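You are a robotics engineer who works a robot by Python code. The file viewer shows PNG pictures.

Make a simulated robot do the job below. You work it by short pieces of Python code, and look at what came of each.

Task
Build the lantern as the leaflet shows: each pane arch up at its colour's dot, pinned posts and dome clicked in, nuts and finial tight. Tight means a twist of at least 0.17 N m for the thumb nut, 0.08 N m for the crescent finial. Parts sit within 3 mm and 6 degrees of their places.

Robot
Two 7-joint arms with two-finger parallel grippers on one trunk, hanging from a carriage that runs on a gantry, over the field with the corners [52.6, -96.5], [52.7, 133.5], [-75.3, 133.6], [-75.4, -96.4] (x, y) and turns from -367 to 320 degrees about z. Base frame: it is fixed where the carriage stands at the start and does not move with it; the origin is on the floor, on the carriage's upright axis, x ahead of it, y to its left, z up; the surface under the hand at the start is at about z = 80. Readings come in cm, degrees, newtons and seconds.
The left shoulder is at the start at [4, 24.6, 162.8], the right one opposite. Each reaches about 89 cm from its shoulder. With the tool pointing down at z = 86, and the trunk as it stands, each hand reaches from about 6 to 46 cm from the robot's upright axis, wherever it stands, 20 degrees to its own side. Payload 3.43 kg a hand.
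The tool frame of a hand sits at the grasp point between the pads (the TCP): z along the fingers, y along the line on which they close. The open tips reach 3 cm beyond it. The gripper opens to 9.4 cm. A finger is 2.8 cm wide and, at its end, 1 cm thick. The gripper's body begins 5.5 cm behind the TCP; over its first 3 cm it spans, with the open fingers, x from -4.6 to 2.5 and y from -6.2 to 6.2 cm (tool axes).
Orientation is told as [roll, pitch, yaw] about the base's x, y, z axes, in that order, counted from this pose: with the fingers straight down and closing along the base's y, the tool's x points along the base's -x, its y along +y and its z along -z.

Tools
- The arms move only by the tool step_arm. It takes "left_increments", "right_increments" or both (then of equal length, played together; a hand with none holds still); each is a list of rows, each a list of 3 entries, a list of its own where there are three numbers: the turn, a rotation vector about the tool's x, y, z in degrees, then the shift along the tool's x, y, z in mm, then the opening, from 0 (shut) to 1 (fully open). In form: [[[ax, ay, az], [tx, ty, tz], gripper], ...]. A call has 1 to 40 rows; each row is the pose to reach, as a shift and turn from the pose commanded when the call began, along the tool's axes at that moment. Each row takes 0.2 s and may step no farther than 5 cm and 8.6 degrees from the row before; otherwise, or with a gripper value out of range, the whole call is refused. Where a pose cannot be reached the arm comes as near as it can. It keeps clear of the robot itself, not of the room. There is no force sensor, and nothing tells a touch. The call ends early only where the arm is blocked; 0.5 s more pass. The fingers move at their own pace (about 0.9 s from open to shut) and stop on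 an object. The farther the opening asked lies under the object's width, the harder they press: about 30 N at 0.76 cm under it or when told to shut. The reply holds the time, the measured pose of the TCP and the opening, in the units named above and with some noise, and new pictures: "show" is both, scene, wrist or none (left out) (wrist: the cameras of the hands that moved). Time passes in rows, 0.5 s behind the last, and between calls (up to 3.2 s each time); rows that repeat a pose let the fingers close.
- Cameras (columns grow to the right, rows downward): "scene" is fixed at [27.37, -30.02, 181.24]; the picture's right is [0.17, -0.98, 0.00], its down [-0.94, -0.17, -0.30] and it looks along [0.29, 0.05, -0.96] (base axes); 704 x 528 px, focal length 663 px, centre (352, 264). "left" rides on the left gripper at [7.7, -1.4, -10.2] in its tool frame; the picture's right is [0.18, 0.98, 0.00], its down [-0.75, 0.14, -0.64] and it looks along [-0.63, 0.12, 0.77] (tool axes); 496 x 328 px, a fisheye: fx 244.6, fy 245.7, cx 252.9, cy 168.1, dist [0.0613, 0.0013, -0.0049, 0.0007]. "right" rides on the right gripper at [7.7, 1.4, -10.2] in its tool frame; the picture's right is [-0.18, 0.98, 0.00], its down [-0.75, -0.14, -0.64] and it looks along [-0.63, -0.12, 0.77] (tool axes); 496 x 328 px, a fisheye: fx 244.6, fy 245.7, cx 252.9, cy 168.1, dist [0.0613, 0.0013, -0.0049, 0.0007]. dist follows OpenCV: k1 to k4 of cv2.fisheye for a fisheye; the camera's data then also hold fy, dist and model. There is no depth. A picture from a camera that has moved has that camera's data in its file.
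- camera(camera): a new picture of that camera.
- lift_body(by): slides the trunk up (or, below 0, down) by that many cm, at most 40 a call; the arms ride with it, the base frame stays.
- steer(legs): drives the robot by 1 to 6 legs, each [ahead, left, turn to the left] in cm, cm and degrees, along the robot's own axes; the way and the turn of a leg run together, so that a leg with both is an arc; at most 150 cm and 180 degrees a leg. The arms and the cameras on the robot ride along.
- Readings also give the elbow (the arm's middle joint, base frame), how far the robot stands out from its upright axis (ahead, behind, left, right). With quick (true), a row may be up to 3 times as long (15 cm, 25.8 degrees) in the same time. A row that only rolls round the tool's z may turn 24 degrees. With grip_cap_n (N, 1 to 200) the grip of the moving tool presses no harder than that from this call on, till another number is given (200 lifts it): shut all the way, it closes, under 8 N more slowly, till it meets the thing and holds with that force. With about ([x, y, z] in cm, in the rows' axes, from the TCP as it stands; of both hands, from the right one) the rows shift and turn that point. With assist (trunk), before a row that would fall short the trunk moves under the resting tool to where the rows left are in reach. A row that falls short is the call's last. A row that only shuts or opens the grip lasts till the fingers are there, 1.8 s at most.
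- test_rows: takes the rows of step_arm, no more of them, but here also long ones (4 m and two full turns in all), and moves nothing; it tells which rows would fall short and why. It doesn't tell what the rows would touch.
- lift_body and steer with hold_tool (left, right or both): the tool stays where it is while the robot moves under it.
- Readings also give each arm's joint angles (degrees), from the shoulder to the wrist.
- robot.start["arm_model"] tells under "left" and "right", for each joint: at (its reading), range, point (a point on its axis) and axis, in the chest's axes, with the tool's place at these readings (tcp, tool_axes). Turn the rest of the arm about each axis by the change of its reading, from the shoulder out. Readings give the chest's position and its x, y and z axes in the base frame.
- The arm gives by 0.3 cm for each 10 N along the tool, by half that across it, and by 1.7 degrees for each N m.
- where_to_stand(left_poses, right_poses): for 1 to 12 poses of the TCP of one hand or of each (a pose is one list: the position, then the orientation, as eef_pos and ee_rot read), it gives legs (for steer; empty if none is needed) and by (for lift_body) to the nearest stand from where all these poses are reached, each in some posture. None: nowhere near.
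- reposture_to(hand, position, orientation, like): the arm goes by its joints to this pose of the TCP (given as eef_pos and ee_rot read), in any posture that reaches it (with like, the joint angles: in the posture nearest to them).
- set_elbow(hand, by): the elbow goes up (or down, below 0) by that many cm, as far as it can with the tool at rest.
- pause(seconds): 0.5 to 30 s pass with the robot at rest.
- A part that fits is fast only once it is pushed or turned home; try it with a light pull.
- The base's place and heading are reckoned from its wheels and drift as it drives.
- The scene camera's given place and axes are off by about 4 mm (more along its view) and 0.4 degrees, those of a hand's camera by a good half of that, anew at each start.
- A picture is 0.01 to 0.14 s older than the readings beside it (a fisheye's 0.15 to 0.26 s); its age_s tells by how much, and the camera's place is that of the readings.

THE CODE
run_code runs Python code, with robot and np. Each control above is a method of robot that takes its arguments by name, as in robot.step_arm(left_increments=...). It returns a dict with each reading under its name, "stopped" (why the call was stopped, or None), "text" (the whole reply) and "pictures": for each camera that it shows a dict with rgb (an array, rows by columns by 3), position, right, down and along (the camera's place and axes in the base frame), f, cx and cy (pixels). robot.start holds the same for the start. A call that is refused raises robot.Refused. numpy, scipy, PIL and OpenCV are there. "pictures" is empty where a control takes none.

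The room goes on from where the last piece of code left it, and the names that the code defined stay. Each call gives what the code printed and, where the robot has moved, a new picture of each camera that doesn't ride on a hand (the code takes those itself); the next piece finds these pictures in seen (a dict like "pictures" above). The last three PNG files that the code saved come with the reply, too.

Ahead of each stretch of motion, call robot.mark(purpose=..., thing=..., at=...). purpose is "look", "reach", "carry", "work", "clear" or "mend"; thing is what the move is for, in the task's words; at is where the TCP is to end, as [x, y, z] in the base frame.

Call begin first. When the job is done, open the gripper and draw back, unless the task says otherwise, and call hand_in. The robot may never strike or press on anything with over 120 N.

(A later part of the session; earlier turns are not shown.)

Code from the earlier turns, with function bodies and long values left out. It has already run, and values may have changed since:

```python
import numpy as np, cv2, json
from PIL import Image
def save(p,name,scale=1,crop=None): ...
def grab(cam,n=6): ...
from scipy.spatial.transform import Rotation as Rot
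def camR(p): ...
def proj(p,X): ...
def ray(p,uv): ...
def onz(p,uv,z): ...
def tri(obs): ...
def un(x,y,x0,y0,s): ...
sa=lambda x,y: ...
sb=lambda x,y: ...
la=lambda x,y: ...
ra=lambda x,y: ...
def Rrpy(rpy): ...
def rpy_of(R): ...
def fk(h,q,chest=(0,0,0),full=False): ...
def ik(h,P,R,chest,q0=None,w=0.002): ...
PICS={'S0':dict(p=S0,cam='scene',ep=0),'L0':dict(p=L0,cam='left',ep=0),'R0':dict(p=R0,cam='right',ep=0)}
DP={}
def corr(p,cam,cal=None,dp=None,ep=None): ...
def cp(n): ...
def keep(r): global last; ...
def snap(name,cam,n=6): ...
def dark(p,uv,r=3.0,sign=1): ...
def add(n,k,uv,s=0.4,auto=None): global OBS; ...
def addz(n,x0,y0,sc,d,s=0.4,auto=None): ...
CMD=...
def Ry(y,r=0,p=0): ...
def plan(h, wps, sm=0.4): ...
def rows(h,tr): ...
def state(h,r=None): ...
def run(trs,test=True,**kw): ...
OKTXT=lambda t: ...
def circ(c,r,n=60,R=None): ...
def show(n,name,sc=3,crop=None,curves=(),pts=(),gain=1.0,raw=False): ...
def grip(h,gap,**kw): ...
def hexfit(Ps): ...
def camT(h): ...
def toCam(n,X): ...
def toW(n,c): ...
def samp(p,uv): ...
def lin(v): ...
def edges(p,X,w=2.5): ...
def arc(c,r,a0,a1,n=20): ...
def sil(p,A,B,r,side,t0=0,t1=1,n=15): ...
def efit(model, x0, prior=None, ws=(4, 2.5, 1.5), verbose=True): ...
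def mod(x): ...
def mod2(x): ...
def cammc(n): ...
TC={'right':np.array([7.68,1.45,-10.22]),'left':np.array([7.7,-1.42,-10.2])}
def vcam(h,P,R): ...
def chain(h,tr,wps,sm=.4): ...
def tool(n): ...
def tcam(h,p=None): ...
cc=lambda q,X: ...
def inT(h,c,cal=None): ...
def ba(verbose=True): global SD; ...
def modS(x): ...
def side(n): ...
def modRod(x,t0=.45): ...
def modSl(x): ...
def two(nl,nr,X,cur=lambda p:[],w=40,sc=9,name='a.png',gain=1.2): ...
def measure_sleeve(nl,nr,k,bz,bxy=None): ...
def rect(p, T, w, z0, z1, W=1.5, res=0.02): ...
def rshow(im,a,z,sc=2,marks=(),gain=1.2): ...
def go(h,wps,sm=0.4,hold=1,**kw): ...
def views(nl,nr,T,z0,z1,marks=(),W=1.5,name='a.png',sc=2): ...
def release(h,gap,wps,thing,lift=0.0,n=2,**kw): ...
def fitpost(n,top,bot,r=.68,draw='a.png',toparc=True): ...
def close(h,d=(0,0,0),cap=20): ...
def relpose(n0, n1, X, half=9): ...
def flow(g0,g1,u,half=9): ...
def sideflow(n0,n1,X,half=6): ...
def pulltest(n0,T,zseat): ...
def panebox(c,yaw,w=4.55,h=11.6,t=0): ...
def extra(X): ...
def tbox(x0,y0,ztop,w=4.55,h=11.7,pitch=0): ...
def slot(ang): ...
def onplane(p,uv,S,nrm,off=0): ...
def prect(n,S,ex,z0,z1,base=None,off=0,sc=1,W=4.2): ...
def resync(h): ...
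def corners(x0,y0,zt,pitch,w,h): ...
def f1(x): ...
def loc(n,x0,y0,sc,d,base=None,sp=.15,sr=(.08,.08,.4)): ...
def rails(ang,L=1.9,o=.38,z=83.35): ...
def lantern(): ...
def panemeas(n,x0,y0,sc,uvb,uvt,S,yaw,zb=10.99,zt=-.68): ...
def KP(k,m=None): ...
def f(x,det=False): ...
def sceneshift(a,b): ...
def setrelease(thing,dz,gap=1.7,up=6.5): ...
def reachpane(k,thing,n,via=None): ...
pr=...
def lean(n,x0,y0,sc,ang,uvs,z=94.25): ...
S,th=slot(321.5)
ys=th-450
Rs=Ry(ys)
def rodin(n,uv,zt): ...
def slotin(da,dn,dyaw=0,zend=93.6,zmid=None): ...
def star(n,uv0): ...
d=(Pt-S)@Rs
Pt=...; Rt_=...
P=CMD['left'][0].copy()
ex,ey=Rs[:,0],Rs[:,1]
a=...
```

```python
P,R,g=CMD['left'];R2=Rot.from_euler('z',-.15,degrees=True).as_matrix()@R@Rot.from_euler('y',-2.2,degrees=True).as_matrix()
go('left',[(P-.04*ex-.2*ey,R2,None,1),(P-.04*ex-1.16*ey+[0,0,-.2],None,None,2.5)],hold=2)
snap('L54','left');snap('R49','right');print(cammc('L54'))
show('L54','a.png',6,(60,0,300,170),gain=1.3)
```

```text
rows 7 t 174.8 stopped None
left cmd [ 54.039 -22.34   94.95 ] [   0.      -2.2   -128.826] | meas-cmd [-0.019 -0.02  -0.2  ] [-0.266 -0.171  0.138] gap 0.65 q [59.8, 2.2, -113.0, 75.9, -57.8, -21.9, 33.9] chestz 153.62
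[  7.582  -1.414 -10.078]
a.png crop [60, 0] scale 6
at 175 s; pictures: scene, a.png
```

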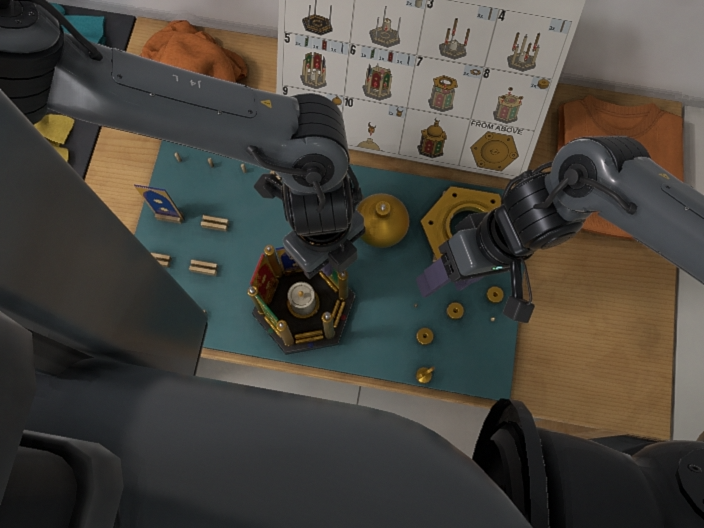

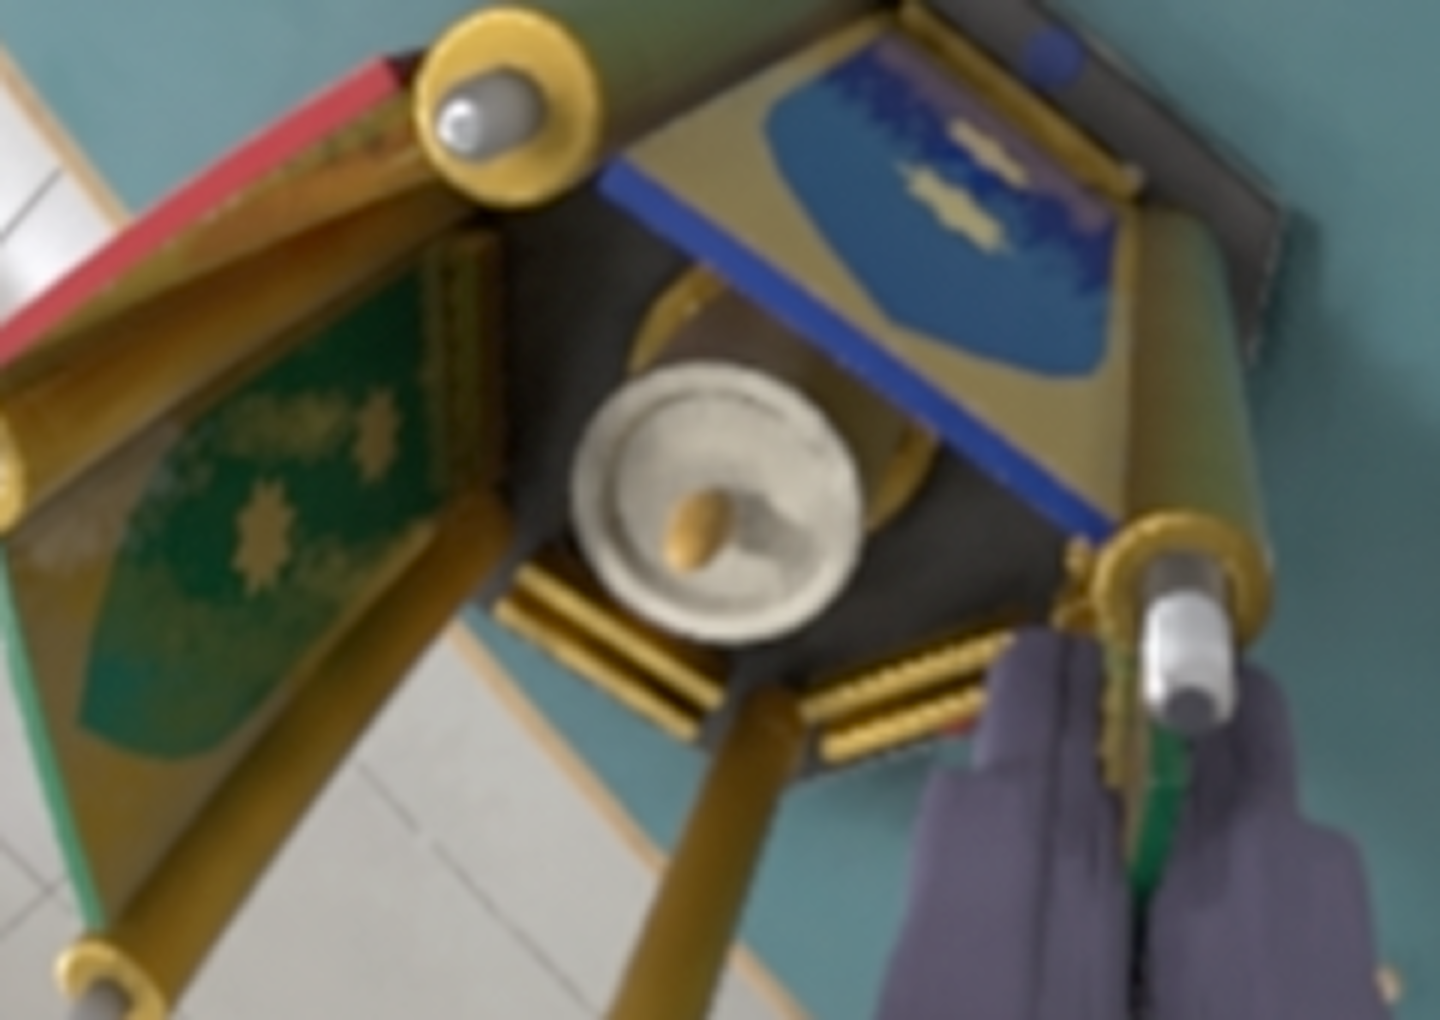

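```python
loc('L54',60,0,6,{'tF':(1184,594),'tFL':(510,107),('d',21.5):(1052,54),('o',201.5,-1):(498,604),('o',201.5,1):(695,735),('i',201.5,-1):(519,571),('i',201.5,1):(721,700),('i',261.5,-1):(802,712),('o',261.5,-1):(825,752)})
m=panemeas('L54',60,0,6,(1162,328),(1163,785),S,ys,zb=10.7,zt=-.93)
u=star('R49',(340,125.5))
for al in(-.2,0,.2):
    X=onplane(pr,u,S,Rs[:,0],al);d=(X-S)@Rs;print('along %.1f normal %.2f bottom z %.2f'%(al,d[1]-.14,X[2]-3.65))
```

```text
L54 dp [-0.238  0.053 -0.093 -0.01  -0.031  0.397] res {'tF': [-0.2, 0.3], 'tFL': [-0.0, -0.3], ('d', 21.5): [-0.2, 0.4], ('o', 201.5, -1): [-0.1, 0.2], ('o', 201.5, 1): [0.7, -0.2], ('i', 201.5, -1): [-0.1, -0.3], ('i', 201.5, 1): [0.3, 0.2], ('i', 261.5, -1): [0.2, -0.0], ('o', 261.5, -1): [0.0, -0.2]}
corner in tool [ 2.782 -0.034 10.7  ]  along-err -0.021 normal 0.061 z 83.95
corner in tool [ 2.226 -0.052 -0.93 ]  along-err -0.127 normal 0.014 z 95.59
tool rpy vs slot [-0.15  -2.219 -0.253] tool pos [ -0.107   0.078 -11.282]
along -0.2 normal 0.14 bottom z 84.15
along 0.0 normal 0.05 bottom z 83.97
along 0.2 normal -0.05 bottom z 83.79
at 175 s; pictures: none, as the robot has not moved
```

```python
P=CMD['left'][0]+.02*ex-.06*ey
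def downin(P,z1,z2):
    go('left',[((P[0],P[1],CMD['left'][0][2]-.05),None,None,1),((P[0],P[1],z1),None,None,1.8)])
    d=last['left_eef_pos'][2]-z1;c=grab('left',1)['position'][2];Pc,Rc,_=CMD['left'];d2=c-(Pc+Rc@TC['left'])[2];print('dz',d,d2)
    if (d+d2)/2<.08: go('left',[((P[0],P[1],z2),None,None,2)])
downin(P,94.05,93.5)
snap('L55','left');snap('R50','right');print(cammc('L55'))
show('L55','a.png',5,(60,0,300,170),gain=1.3);Image.fromarray(prect('R50',S,Rs[:,0],82,97,pr,.13,sc=1)).save('b.png')
```

```text
rows 6 t 176.1 stopped None
left cmd [ 54.005 -22.287  94.05 ] [   0.      -2.2   -128.826] | meas-cmd [-0.115 -0.043 -0.1  ] [-0.266 -0.171  0.138] gap 0.65 q [59.0, 1.9, -113.4, 74.6, -56.7, -21.9, 32.9] chestz 153.62
dz -0.09999999999999432 -0.12689561741443356
rows 5 t 177.2 stopped None
left cmd [ 54.005 -22.287  93.5  ] [   0.      -2.2   -128.826] | meas-cmd [-0.075 -0.003  0.   ] [-0.125 -0.156  0.034] gap 0.65 q [58.5, 1.6, -113.7, 73.4, -56.1, -21.7, 32.2] chestz 153.62
[  7.506  -1.63  -10.096]
a.png crop [60, 0] scale 5
at 177 s; pictures: scene, a.png, b.png
```

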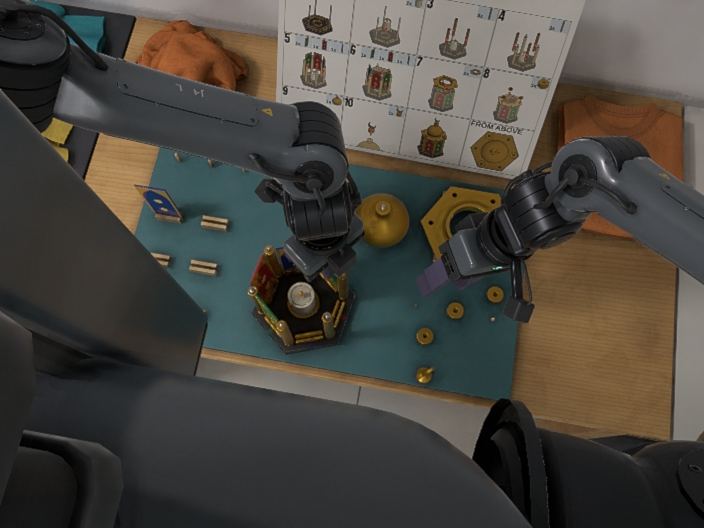

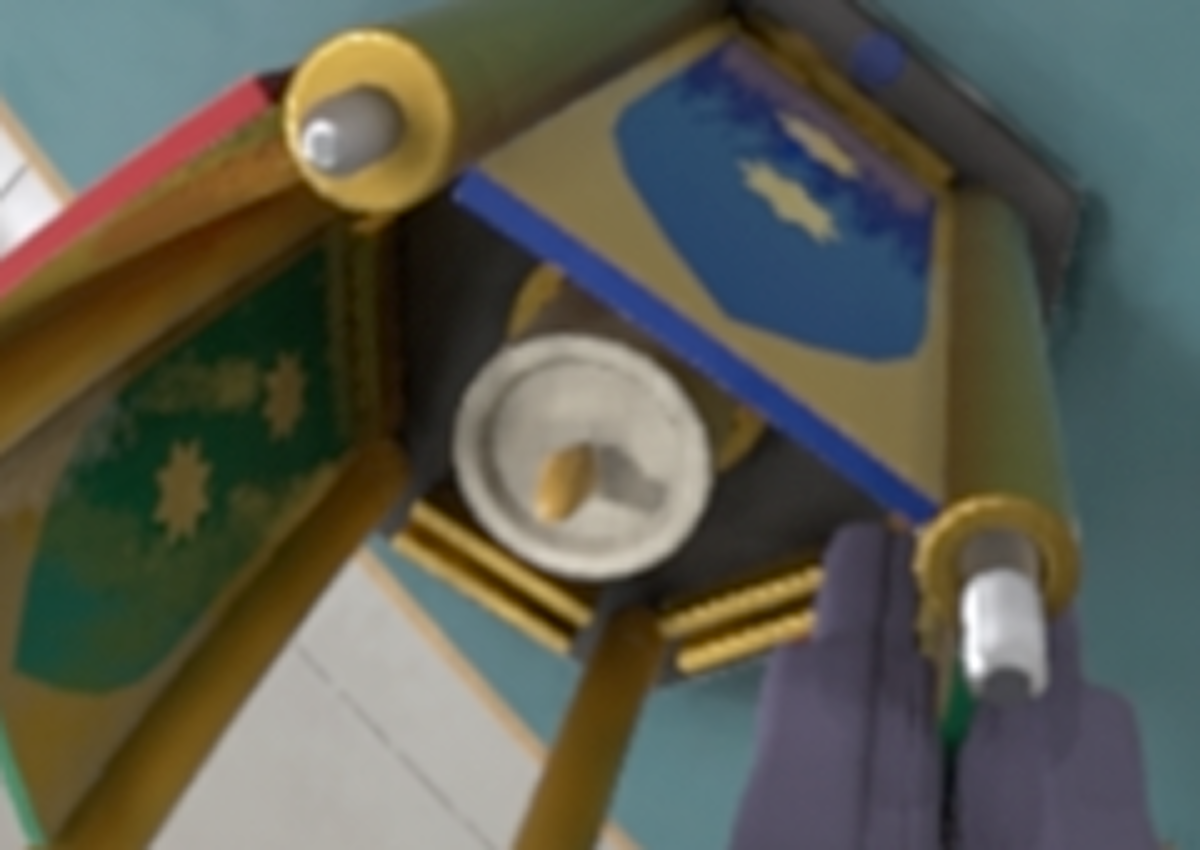

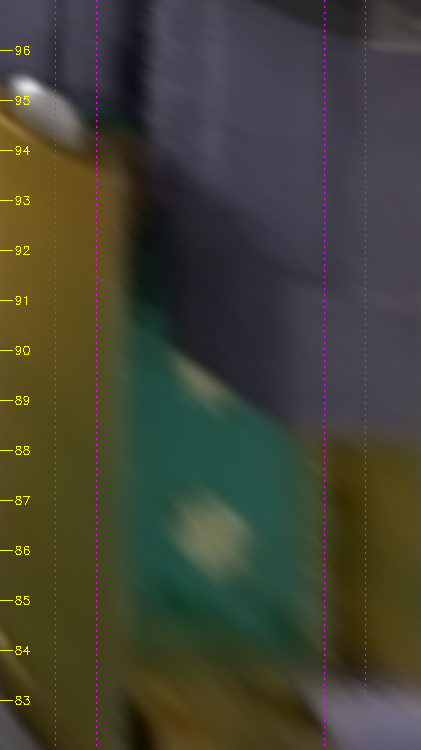

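```python
setrelease('green pane',0)
snap('R51','right');snap('L56','left')
reachpane('r1','red pane','L57',-110)
show(side('R51'),'b.png',3);show('L56','c.png',3)
```

```text
rows 7 t 179.4 stopped None
left cmd [ 54.005 -22.287 100.   ] [   0.      -2.2   -128.826] | meas-cmd [-0.085  0.017 -0.19 ] [-0.188 -0.234  0.038] gap 1.66 q [64.6, 4.5, -110.2, 85.3, -63.9, -21.9, 40.6] chestz 153.47
rows 15 t 182.5 stopped None
left cmd [45.183  5.162 92.   ] [  0.   0. -90.] | meas-cmd [ 0.207 -0.082 -0.39 ] [-0.2    0.101 -0.4  ] gap 2.05 q [52.9, 46.7, -117.4, 102.9, -38.0, -34.8, 45.0] chestz 153.52
a.png crop [190, 20] scale 6
b.png crop [0, 0] scale 3
c.png crop [0, 0] scale 3
at 183 s; pictures: scene, a.png, b.png, c.png
```

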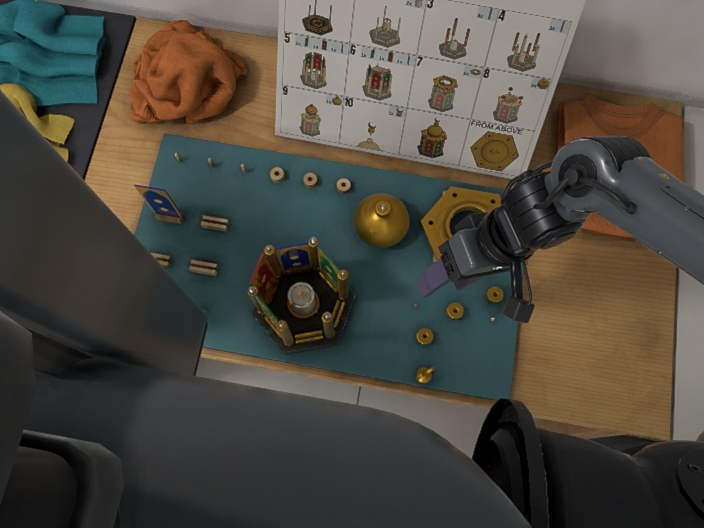

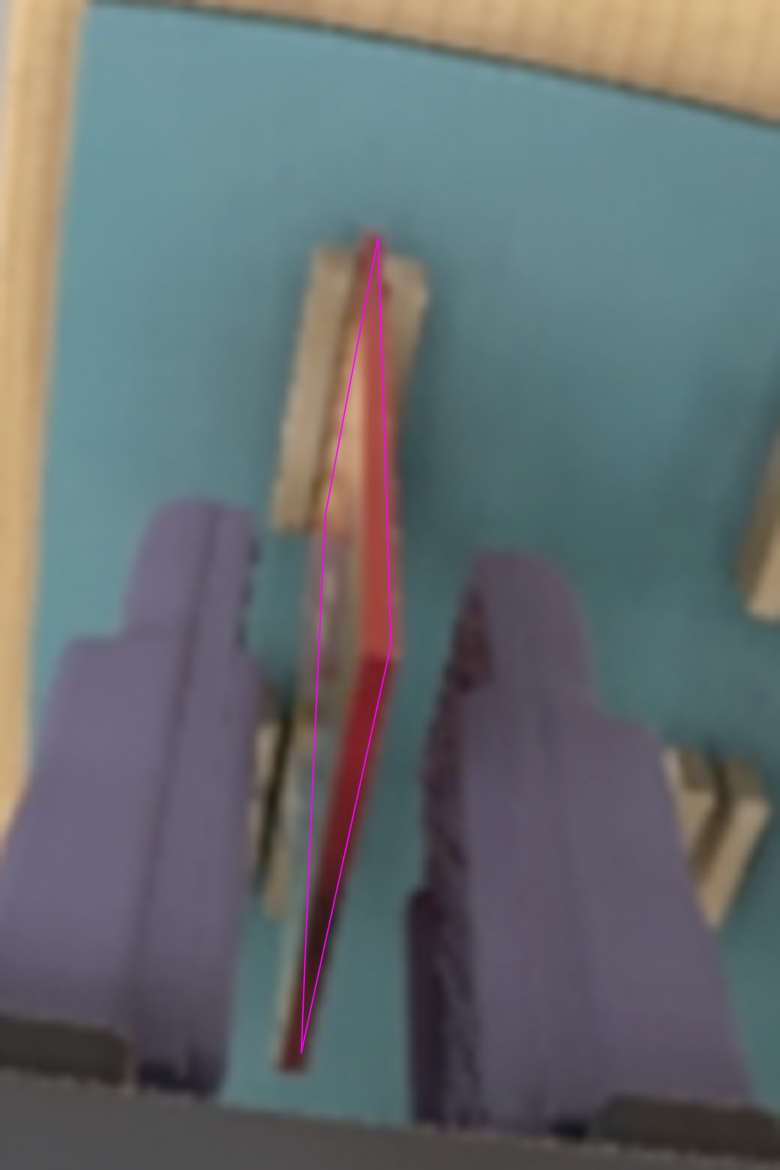

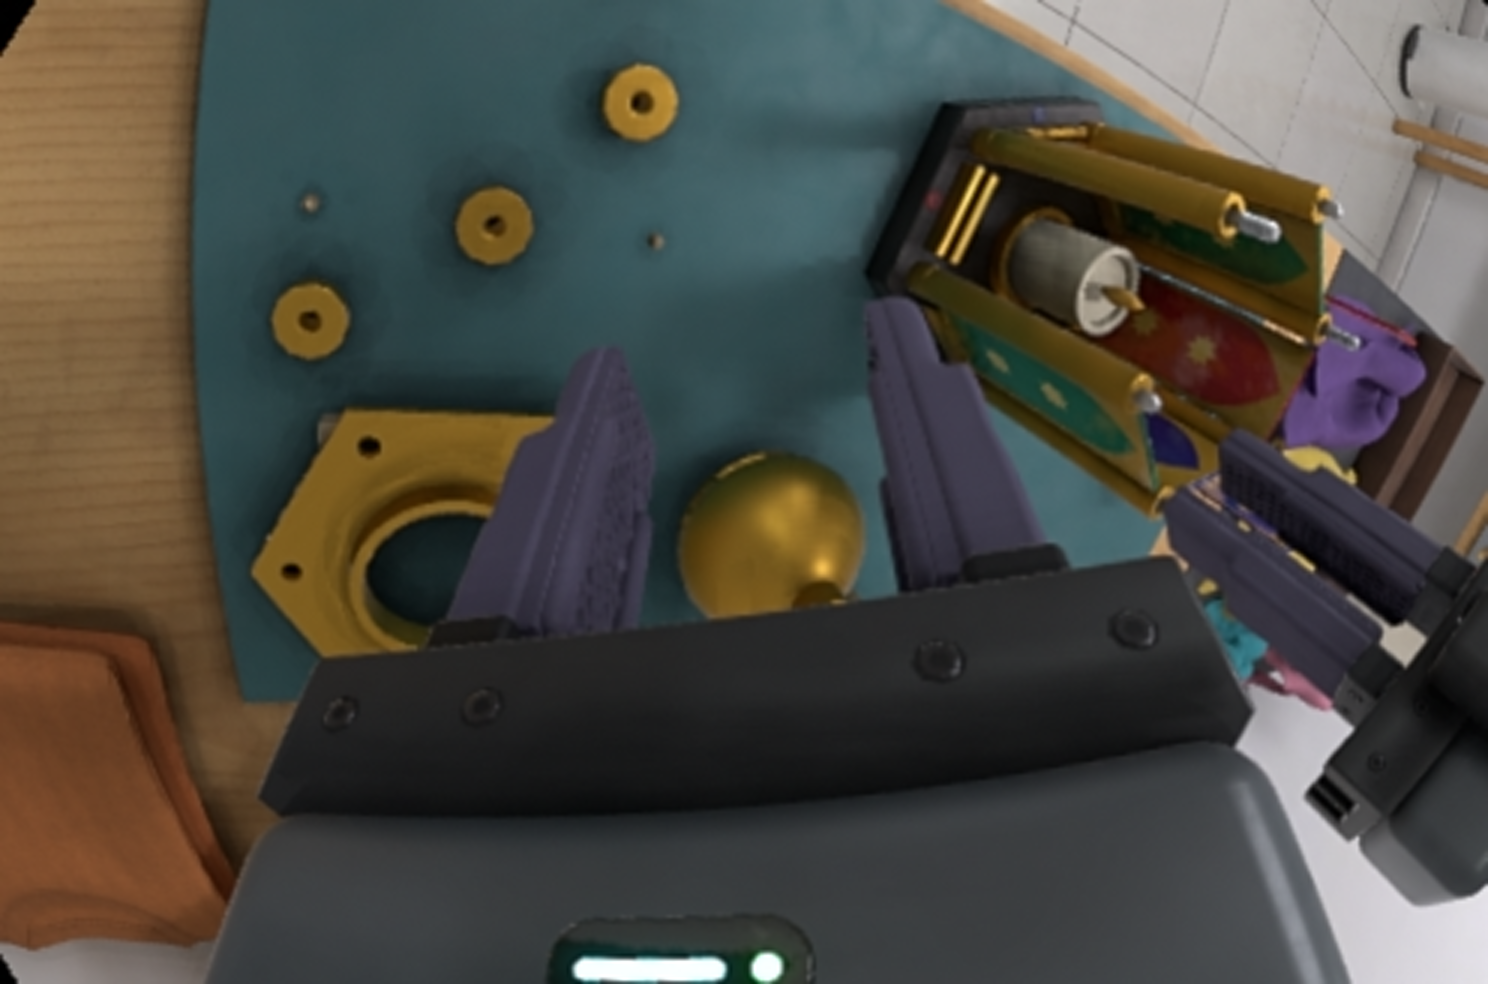

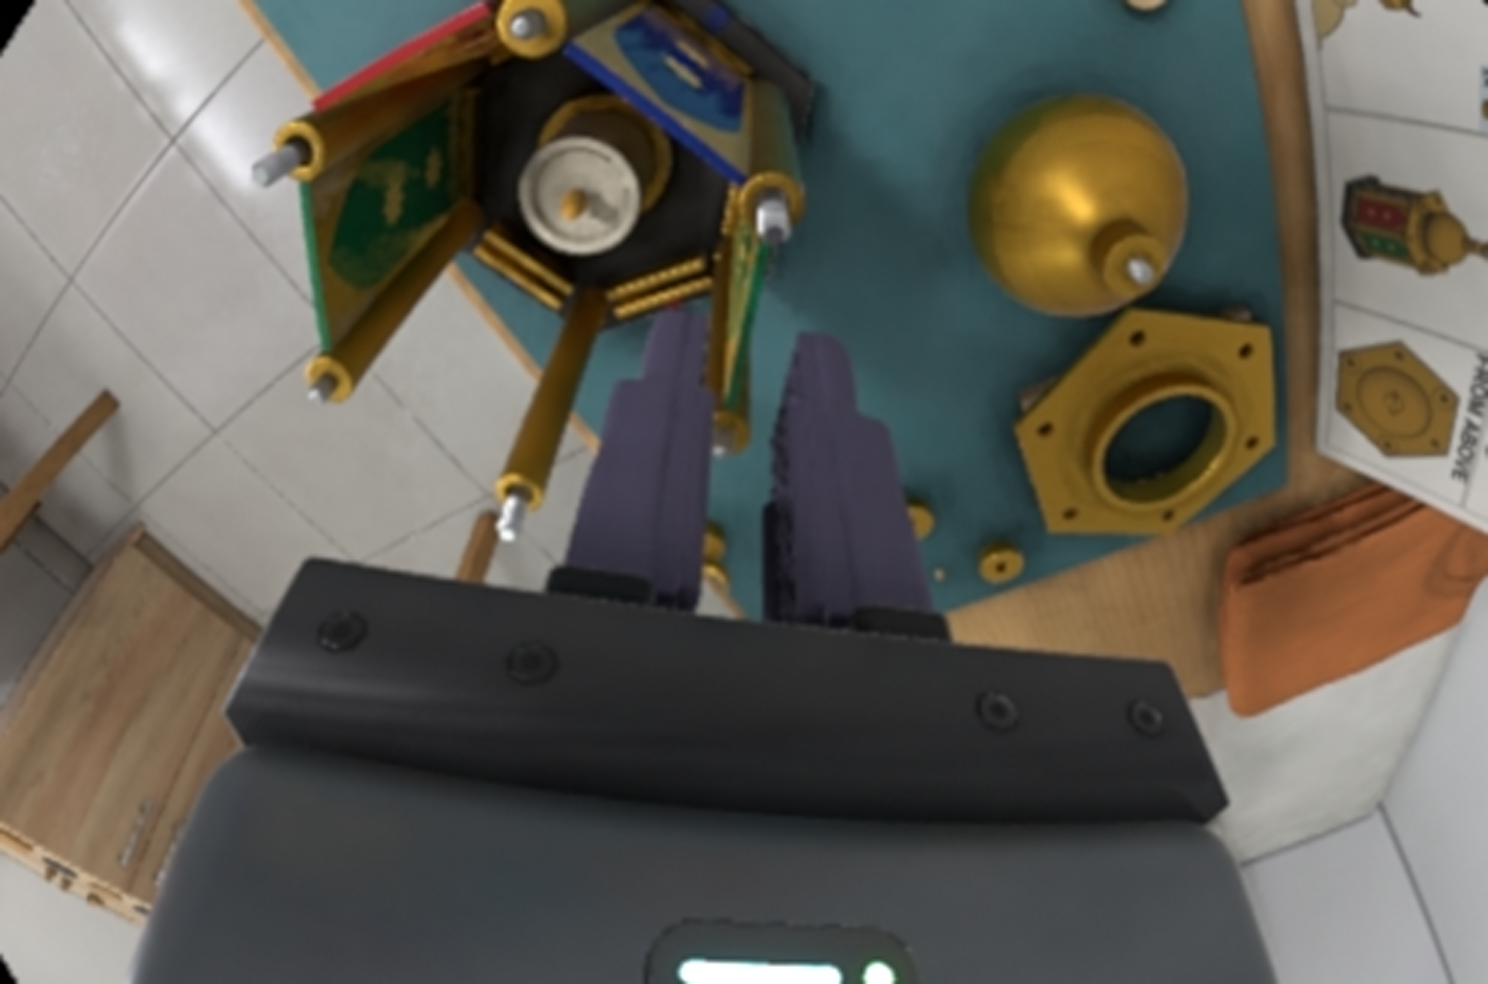

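```python
snap('L58','left')
p=cp('L57');Pt,Rt_=tool('L57')
print(Pt,rpy_of(Rt_),last['left_eef_pos'])
for uv in[(378,655),(293,1070)]:
    X=onz(p,un(*uv,190,20,6),92.59);print(X,(X-Pt)@Rt_)
X=onz(p,un(370,235,190,20,6),92.59-11.65);print(X,(X-Pt)@Rt_)
Pt,Rt_=tool('L58');print(Pt,rpy_of(Rt_))
show(tcam('left',PICS['L58']['p']),'a.png',6,(190,20,320,215),[tbox(0,0,-.68,h=11.65)],gain=1.3)
```

```text
[45.327  4.891 91.703] [ -0.1    -0.118 -90.334] [45.39, 5.08, 91.61]
[45.24   7.176 92.59 ] [ 2.283 -0.102 -0.891]
[45.253  2.575 92.59 ] [-2.318 -0.062 -0.882]
[45.196  7.216 80.94 ] [ 2.346 -0.126 10.759]
[45.327  4.891 91.703] [ -0.1    -0.118 -90.334]
a.png crop [190, 20] scale 6
at 183 s; pictures: a.png
```

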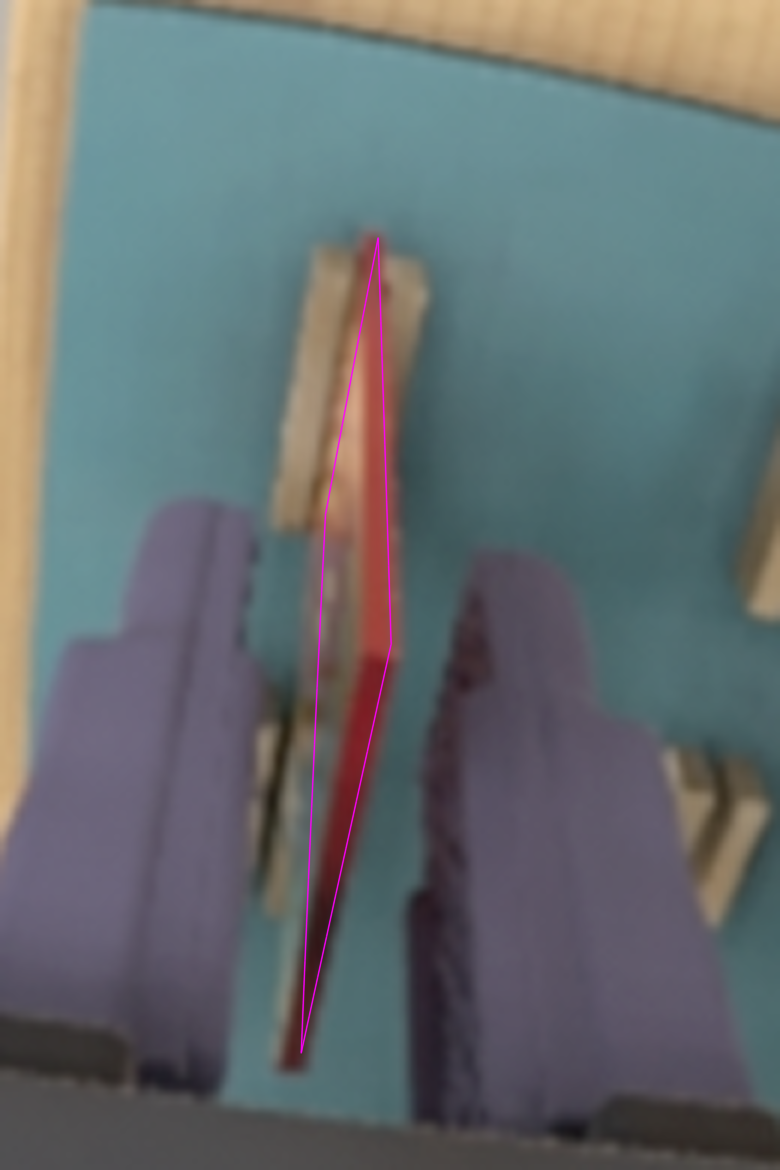

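```python
close('left',(-.03,0,0),cap=20)
S,th=slot(261.5);ys=th-270;yaw=ys-.5;no=np.array([np.cos(np.radians(th)),np.sin(np.radians(th)),0]);Rs=Ry(ys);ex,ey=Rs[:,0],Rs[:,1]
print(S,th,ys)
Q=S+[.1,.05,0]+1.4*no;P=CMD['left'][0]
robot.mark(purpose='carry',thing='red pane',at=[S[0],S[1],93.5])
wps=[((P[0],P[1],95),None,None,8),((45.3,-3,105),-68,None,18),((46,-10,108.8),-48,None,18),((48.2,-23,108.8),yaw-4,None,18),((Q[0],Q[1],107.8),yaw,None,9),((Q[0],Q[1],104),None,None,8),((Q[0],Q[1],96.3),None,None,11),((Q[0],Q[1],95.3),None,None,4)]
tr=plan('left',wps);print(len(tr),robot.test_rows(left_increments=rows('left',tr))['text'])
```

```text
rows 2 t 183.8 stopped None
left cmd [45.153  5.162 92.   ] [  0.   0. -90.] | meas-cmd [ 0.127 -0.022 -0.18 ] [-0.2 -0.  -0. ] gap 0.67 q [52.8, 47.1, -117.3, 103.3, -37.9, -35.0, 45.3] chestz 153.52
[ 48.824 -24.277  83.464] 261.47390288103895 -8.526097118961047
23 left hand would fall short: row 14, 15, 16 (row 14: joint 5, 7 at its end (1 is at the shoulder); short by 2.1 cm and 5.0 degrees; another posture of the arm reaches the last pose; with assist the robot looks for a place from which the rows are in reach)
at 184 s; pictures: scene
```

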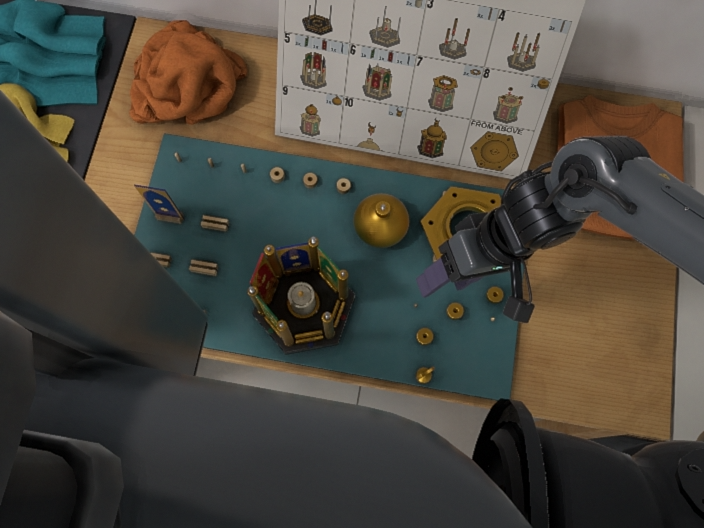

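```python
print([ (j['range']) for j in robot.start['arm_model']['left']['joints']] if 'joints' in robot.start['arm_model']['left'] else robot.start['arm_model']['left'])
def tst(h,wps,sm=.4):
    tr=plan(h,wps,sm);t=robot.test_rows(**{h+'_increments':rows(h,tr)})['text'];print(len(tr),t);return tr
for yy in (yaw,yaw-180):
  for zt in (108.8,107.8):
    wps=[((P[0],P[1],95),None,None,8),((45.3,-3,105),-90+(yy+90)*.27,None,18),((46,-10,zt),-90+(yy+90)*.5,None,18),((48.2,-23,zt),-90+(yy+90)*.95,None,18),((Q[0],Q[1],zt-1),yy,None,9),((Q[0],Q[1],104),None,None,8),((Q[0],Q[1],96.3),None,None,11),((Q[0],Q[1],95.3),None,None,4)]
    tst('left',wps)
C=np.array([49.62,-18.965,0])
pol=lambda r,a,z:C+[r*np.cos(np.radians(a)),r*np.sin(np.radians(a)),z]
wps=[((P[0],P[1],95.3),None,None,8),(pol(12,150,95.3),None,None,16),(pol(9.5,180,95.3),-90,None,16),(pol(9.3,205,95.3),-65,None,16),(pol(9.3,232,95.3),-38,None,16),(pol(8.5,255,95.3),-15,None,16),((Q[0],Q[1],95.3),yaw,None,6)]
tst('left',wps)
```

```text
{'at': [7.81, -3.14, -19.24, 93.9, -1.76, -102.3, 21.19], 'range': [[-66.0, 170.0], [-23.0, 147.0], [-147.0, 147.0], [2.0, 144.0], [-84.0, 84.0], [-115.0, 115.0], [-172.0, 172.0]], 'point': [[4.0, 17.32, 0.0], [4.0, 24.62, 0.0], [5.38, 24.06, -10.05], [11.51, 21.73, -33.06], [38.22, 12.31, -30.08], [45.34, 9.54, -28.42], [45.34, 9.54, -33.92]], 'axis': [[0.0, -1.0, 0.0], [0.9907, 0.0, 0.1358], [-0.1356, 0.0548, 0.9892], [-0.3335, -0.9427, 0.0065], [-0.1987, 0.077, 0.977], [-0.3616, -0.9323, 0.0], [0.0, 0.0, 1.0]], 'slides': [False, False, False, False, False, False, False], 'tcp': [45.34, 9.54, -47.42], 'tool_axes': [[-1.0, 0.0001, 0.0], [0.0001, 1.0, 0.0], [0.0, 0.0, -1.0]]}
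23 left hand would fall short: row 14, 15, 16 (row 14: joint 5, 7 at its end (1 is at the shoulder); short by 2.1 cm and 5.0 degrees; another posture of the arm reaches the last pose; with assist the robot looks for a place from which the rows are in reach)
23 left hand would fall short: row 14, 15, 16 (row 14: joint 5, 7 at its end (1 is at the shoulder); short by 0.4 cm and 1.0 degrees; another posture of the arm reaches the last pose; with assist the robot looks for a place from which the rows are in reach)
25 every row is in reach
24 every row is in reach
23 every row is in reach
at 184 s; pictures: scene
```

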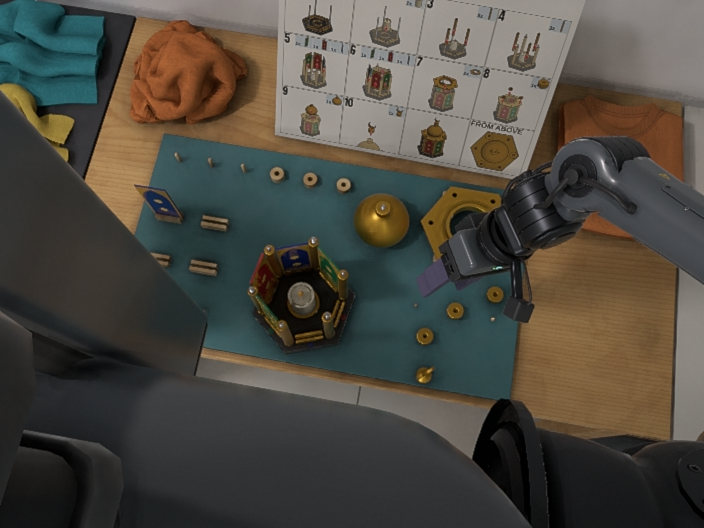

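```python
ys=th-450;yaw=ys-.5;Rs=Ry(ys);ex,ey=Rs[:,0],Rs[:,1];yy=yaw;zt=108.8
robot.mark(purpose='carry',thing='red pane',at=[S[0],S[1],93.5])
wps=[((P[0],P[1],95),None,None,8),((45.3,-3,105),-90+(yy+90)*.27,None,18),((46,-10,zt),-90+(yy+90)*.5,None,18),((48.2,-23,zt),-90+(yy+90)*.95,None,18),((Q[0],Q[1],zt-1),yy,None,9),((Q[0],Q[1],104),None,None,8),((Q[0],Q[1],96.3),None,None,11),((Q[0],Q[1],95.3),None,None,4)]
go('left',wps,hold=2)
snap('L59','left');snap('R52','right')
show('L59','a.png',6,(160,0,330,170),[],[KP(k) for k in ('tFR','tF',('o',261.5,1),('i',261.5,1),('o',321.5,-1),('i',321.5,-1),('d',261.5))],gain=1.3)
show('L59','b.png',3,gain=1.3);show(side('R52'),'c.png',6,(280,20,460,170),gain=1.3)
```

```text
rows 27 t 189.3 stopped None
left cmd [ 48.716 -25.611  95.3  ] [  0.      0.    170.974] | meas-cmd [-0.046  0.041 -0.18 ] [-0.494  0.079 -0.074] gap 0.66 q [64.0, -7.3, -123.6, 80.2, -56.0, -20.5, -10.3] chestz 153.4
a.png crop [160, 0] scale 6
b.png crop [0, 0] scale 3
c.png crop [280, 20] scale 6
at 189 s; pictures: scene, a.png, b.png, c.png
```

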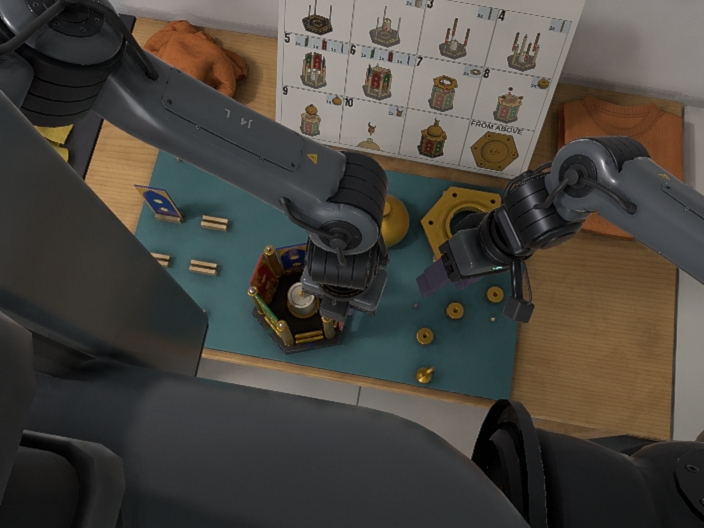

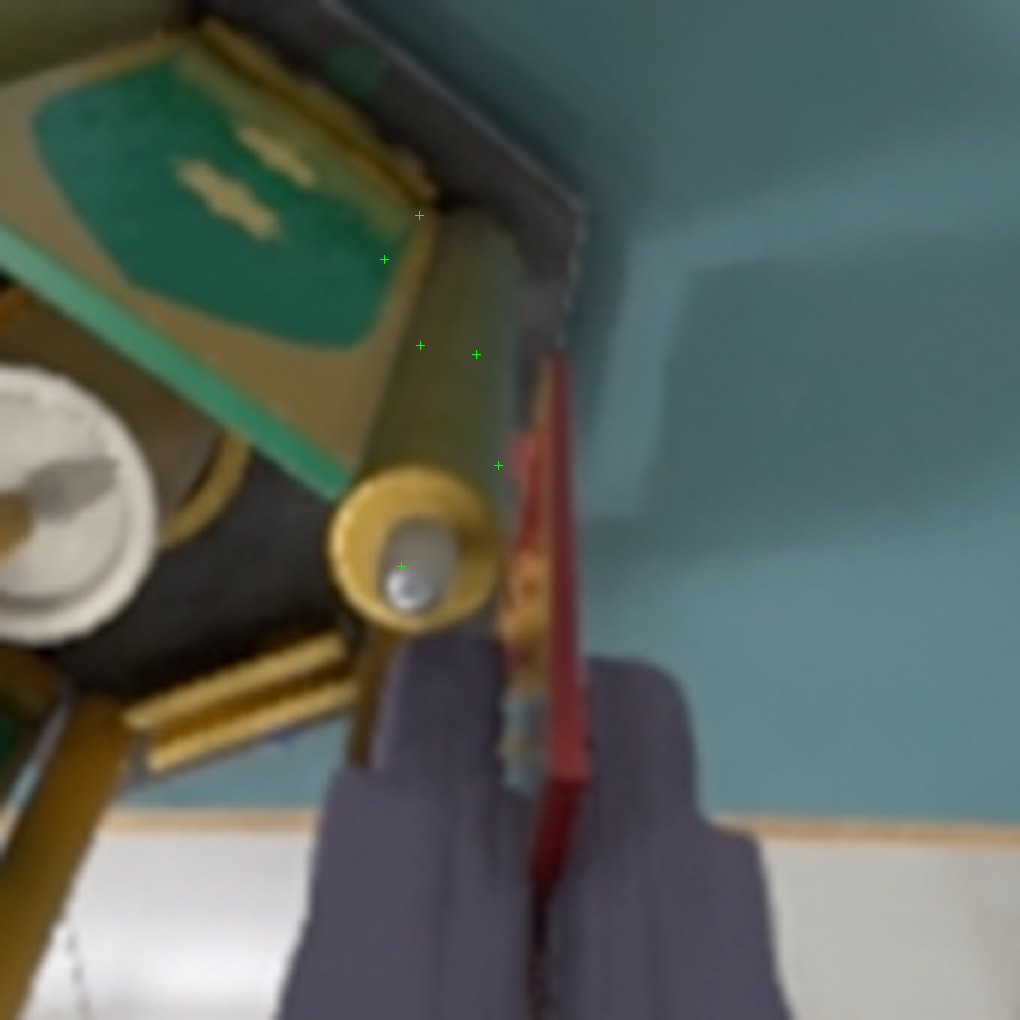

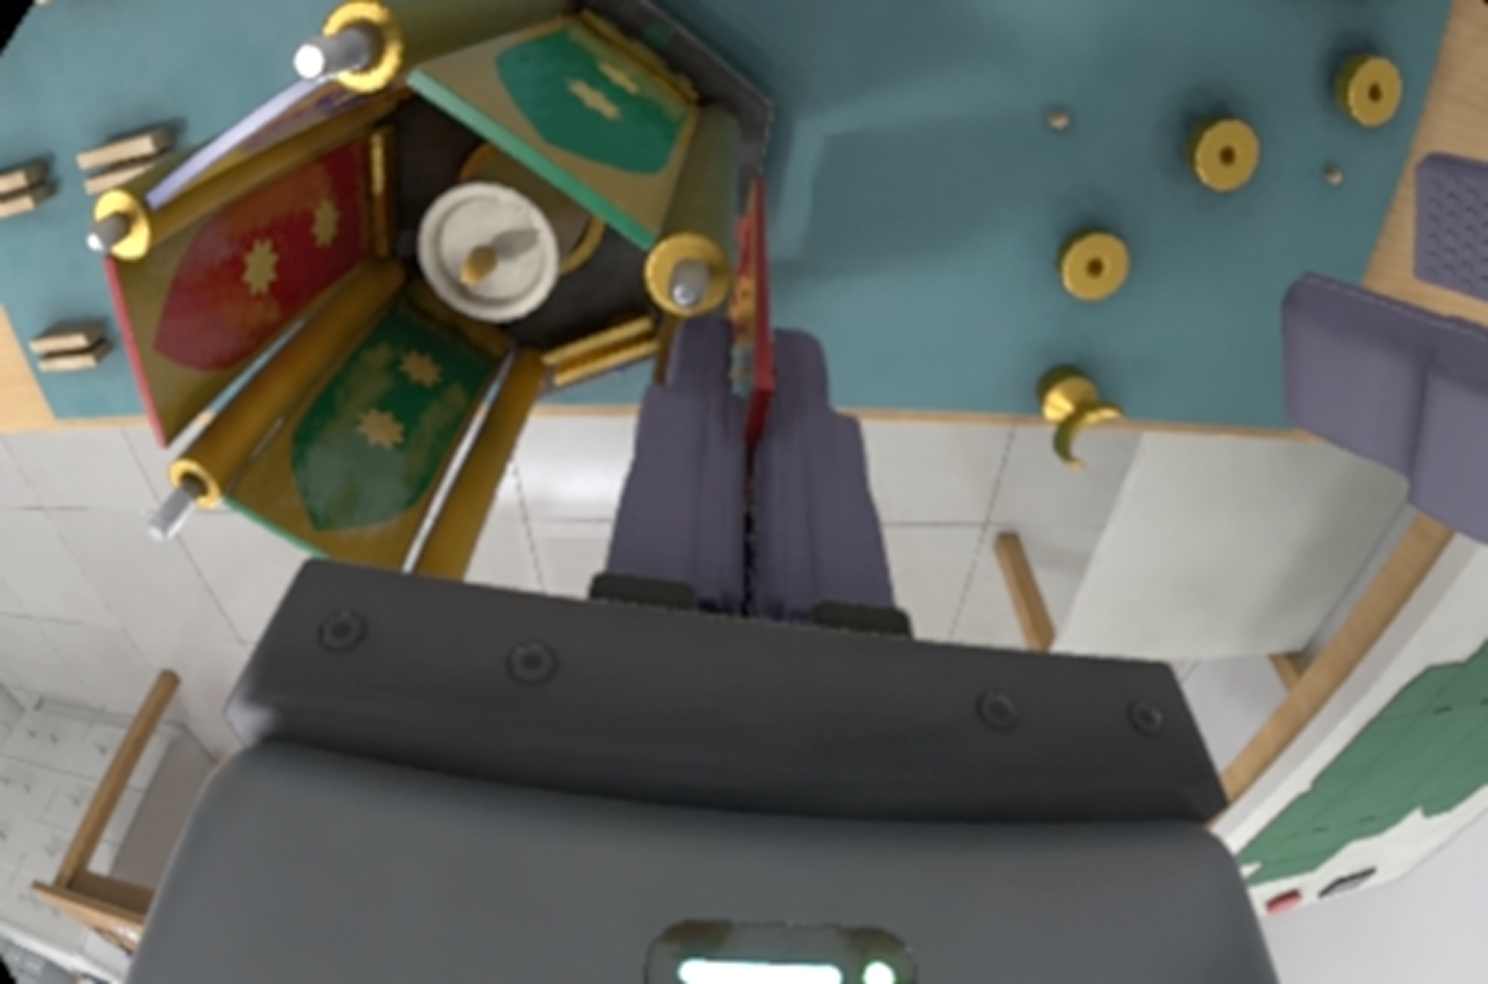

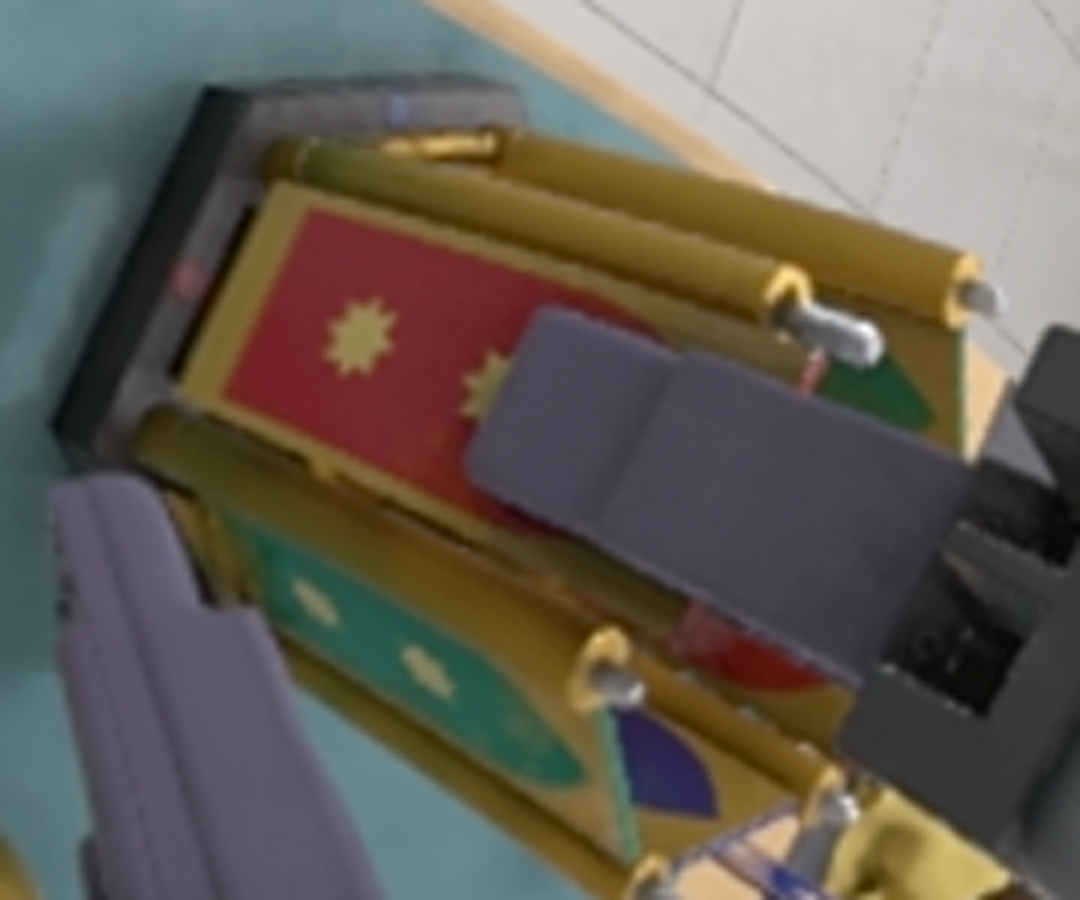

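```python
b2a=lambda x,y,x0=160,y0=0:((x+.5)*2-x0*6-.5,(y+.5)*2-y0*6-.5)
d={'tFR':(415,548),('d',321.5):(357,70),('o',321.5,-1):(432,192),('o',321.5,1):(208,25),('i',201.5,1):(338,645),('i',201.5,-1):(130,718),('o',201.5,-1):(152,765),'tF':b2a(358,45),'tFL':b2a(122,223),'tL':b2a(196,482)}
loc('L59',160,0,6,d)
panemeas('L59',160,0,6,(558,353),(570,778),S,ys,10.8,-.85)
show('L59','a.png',4,(10,0,330,200),[],[KP(k) for k in d],gain=1.3)
im=prect('R52',S,ex,82,96.5,base=pr,off=0);im2=prect('R52',S+1.35*no,ex,82,96.5,base=pr,off=0)
Image.fromarray(np.hstack([im,im2])).resize((im.shape[1]*3,int(im.shape[0]*1.5))).save('b.png');print(im.shape)
```

```text
L59 dp [-0.225  0.099 -0.159  0.37   0.003  0.565] res {'tFR': [-0.0, -0.2], ('d', 321.5): [-0.3, -0.0], ('o', 321.5, -1): [0.2, 1.4], ('o', 321.5, 1): [-1.0, -0.1], ('i', 201.5, 1): [0.9, -0.5], ('i', 201.5, -1): [-0.2, 0.4], ('o', 201.5, -1): [-0.2, -0.9], 'tF': [1.5, 0.1], 'tFL': [0.0, 0.0], 'tL': [-0.1, 0.4]}
corner in tool [ 2.383 -0.016 10.8  ]  along-err -0.039 normal 1.423 z 84.21
corner in tool [ 2.246 -0.002 -0.85 ]  along-err -0.170 normal 1.436 z 95.86
tool rpy vs slot [-0.007 -0.028 -0.04 ] tool pos [ -0.137   1.439 -11.551]
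a.png crop [10, 0] scale 4
(725, 421, 3)
at 189 s; pictures: a.png, b.png
```

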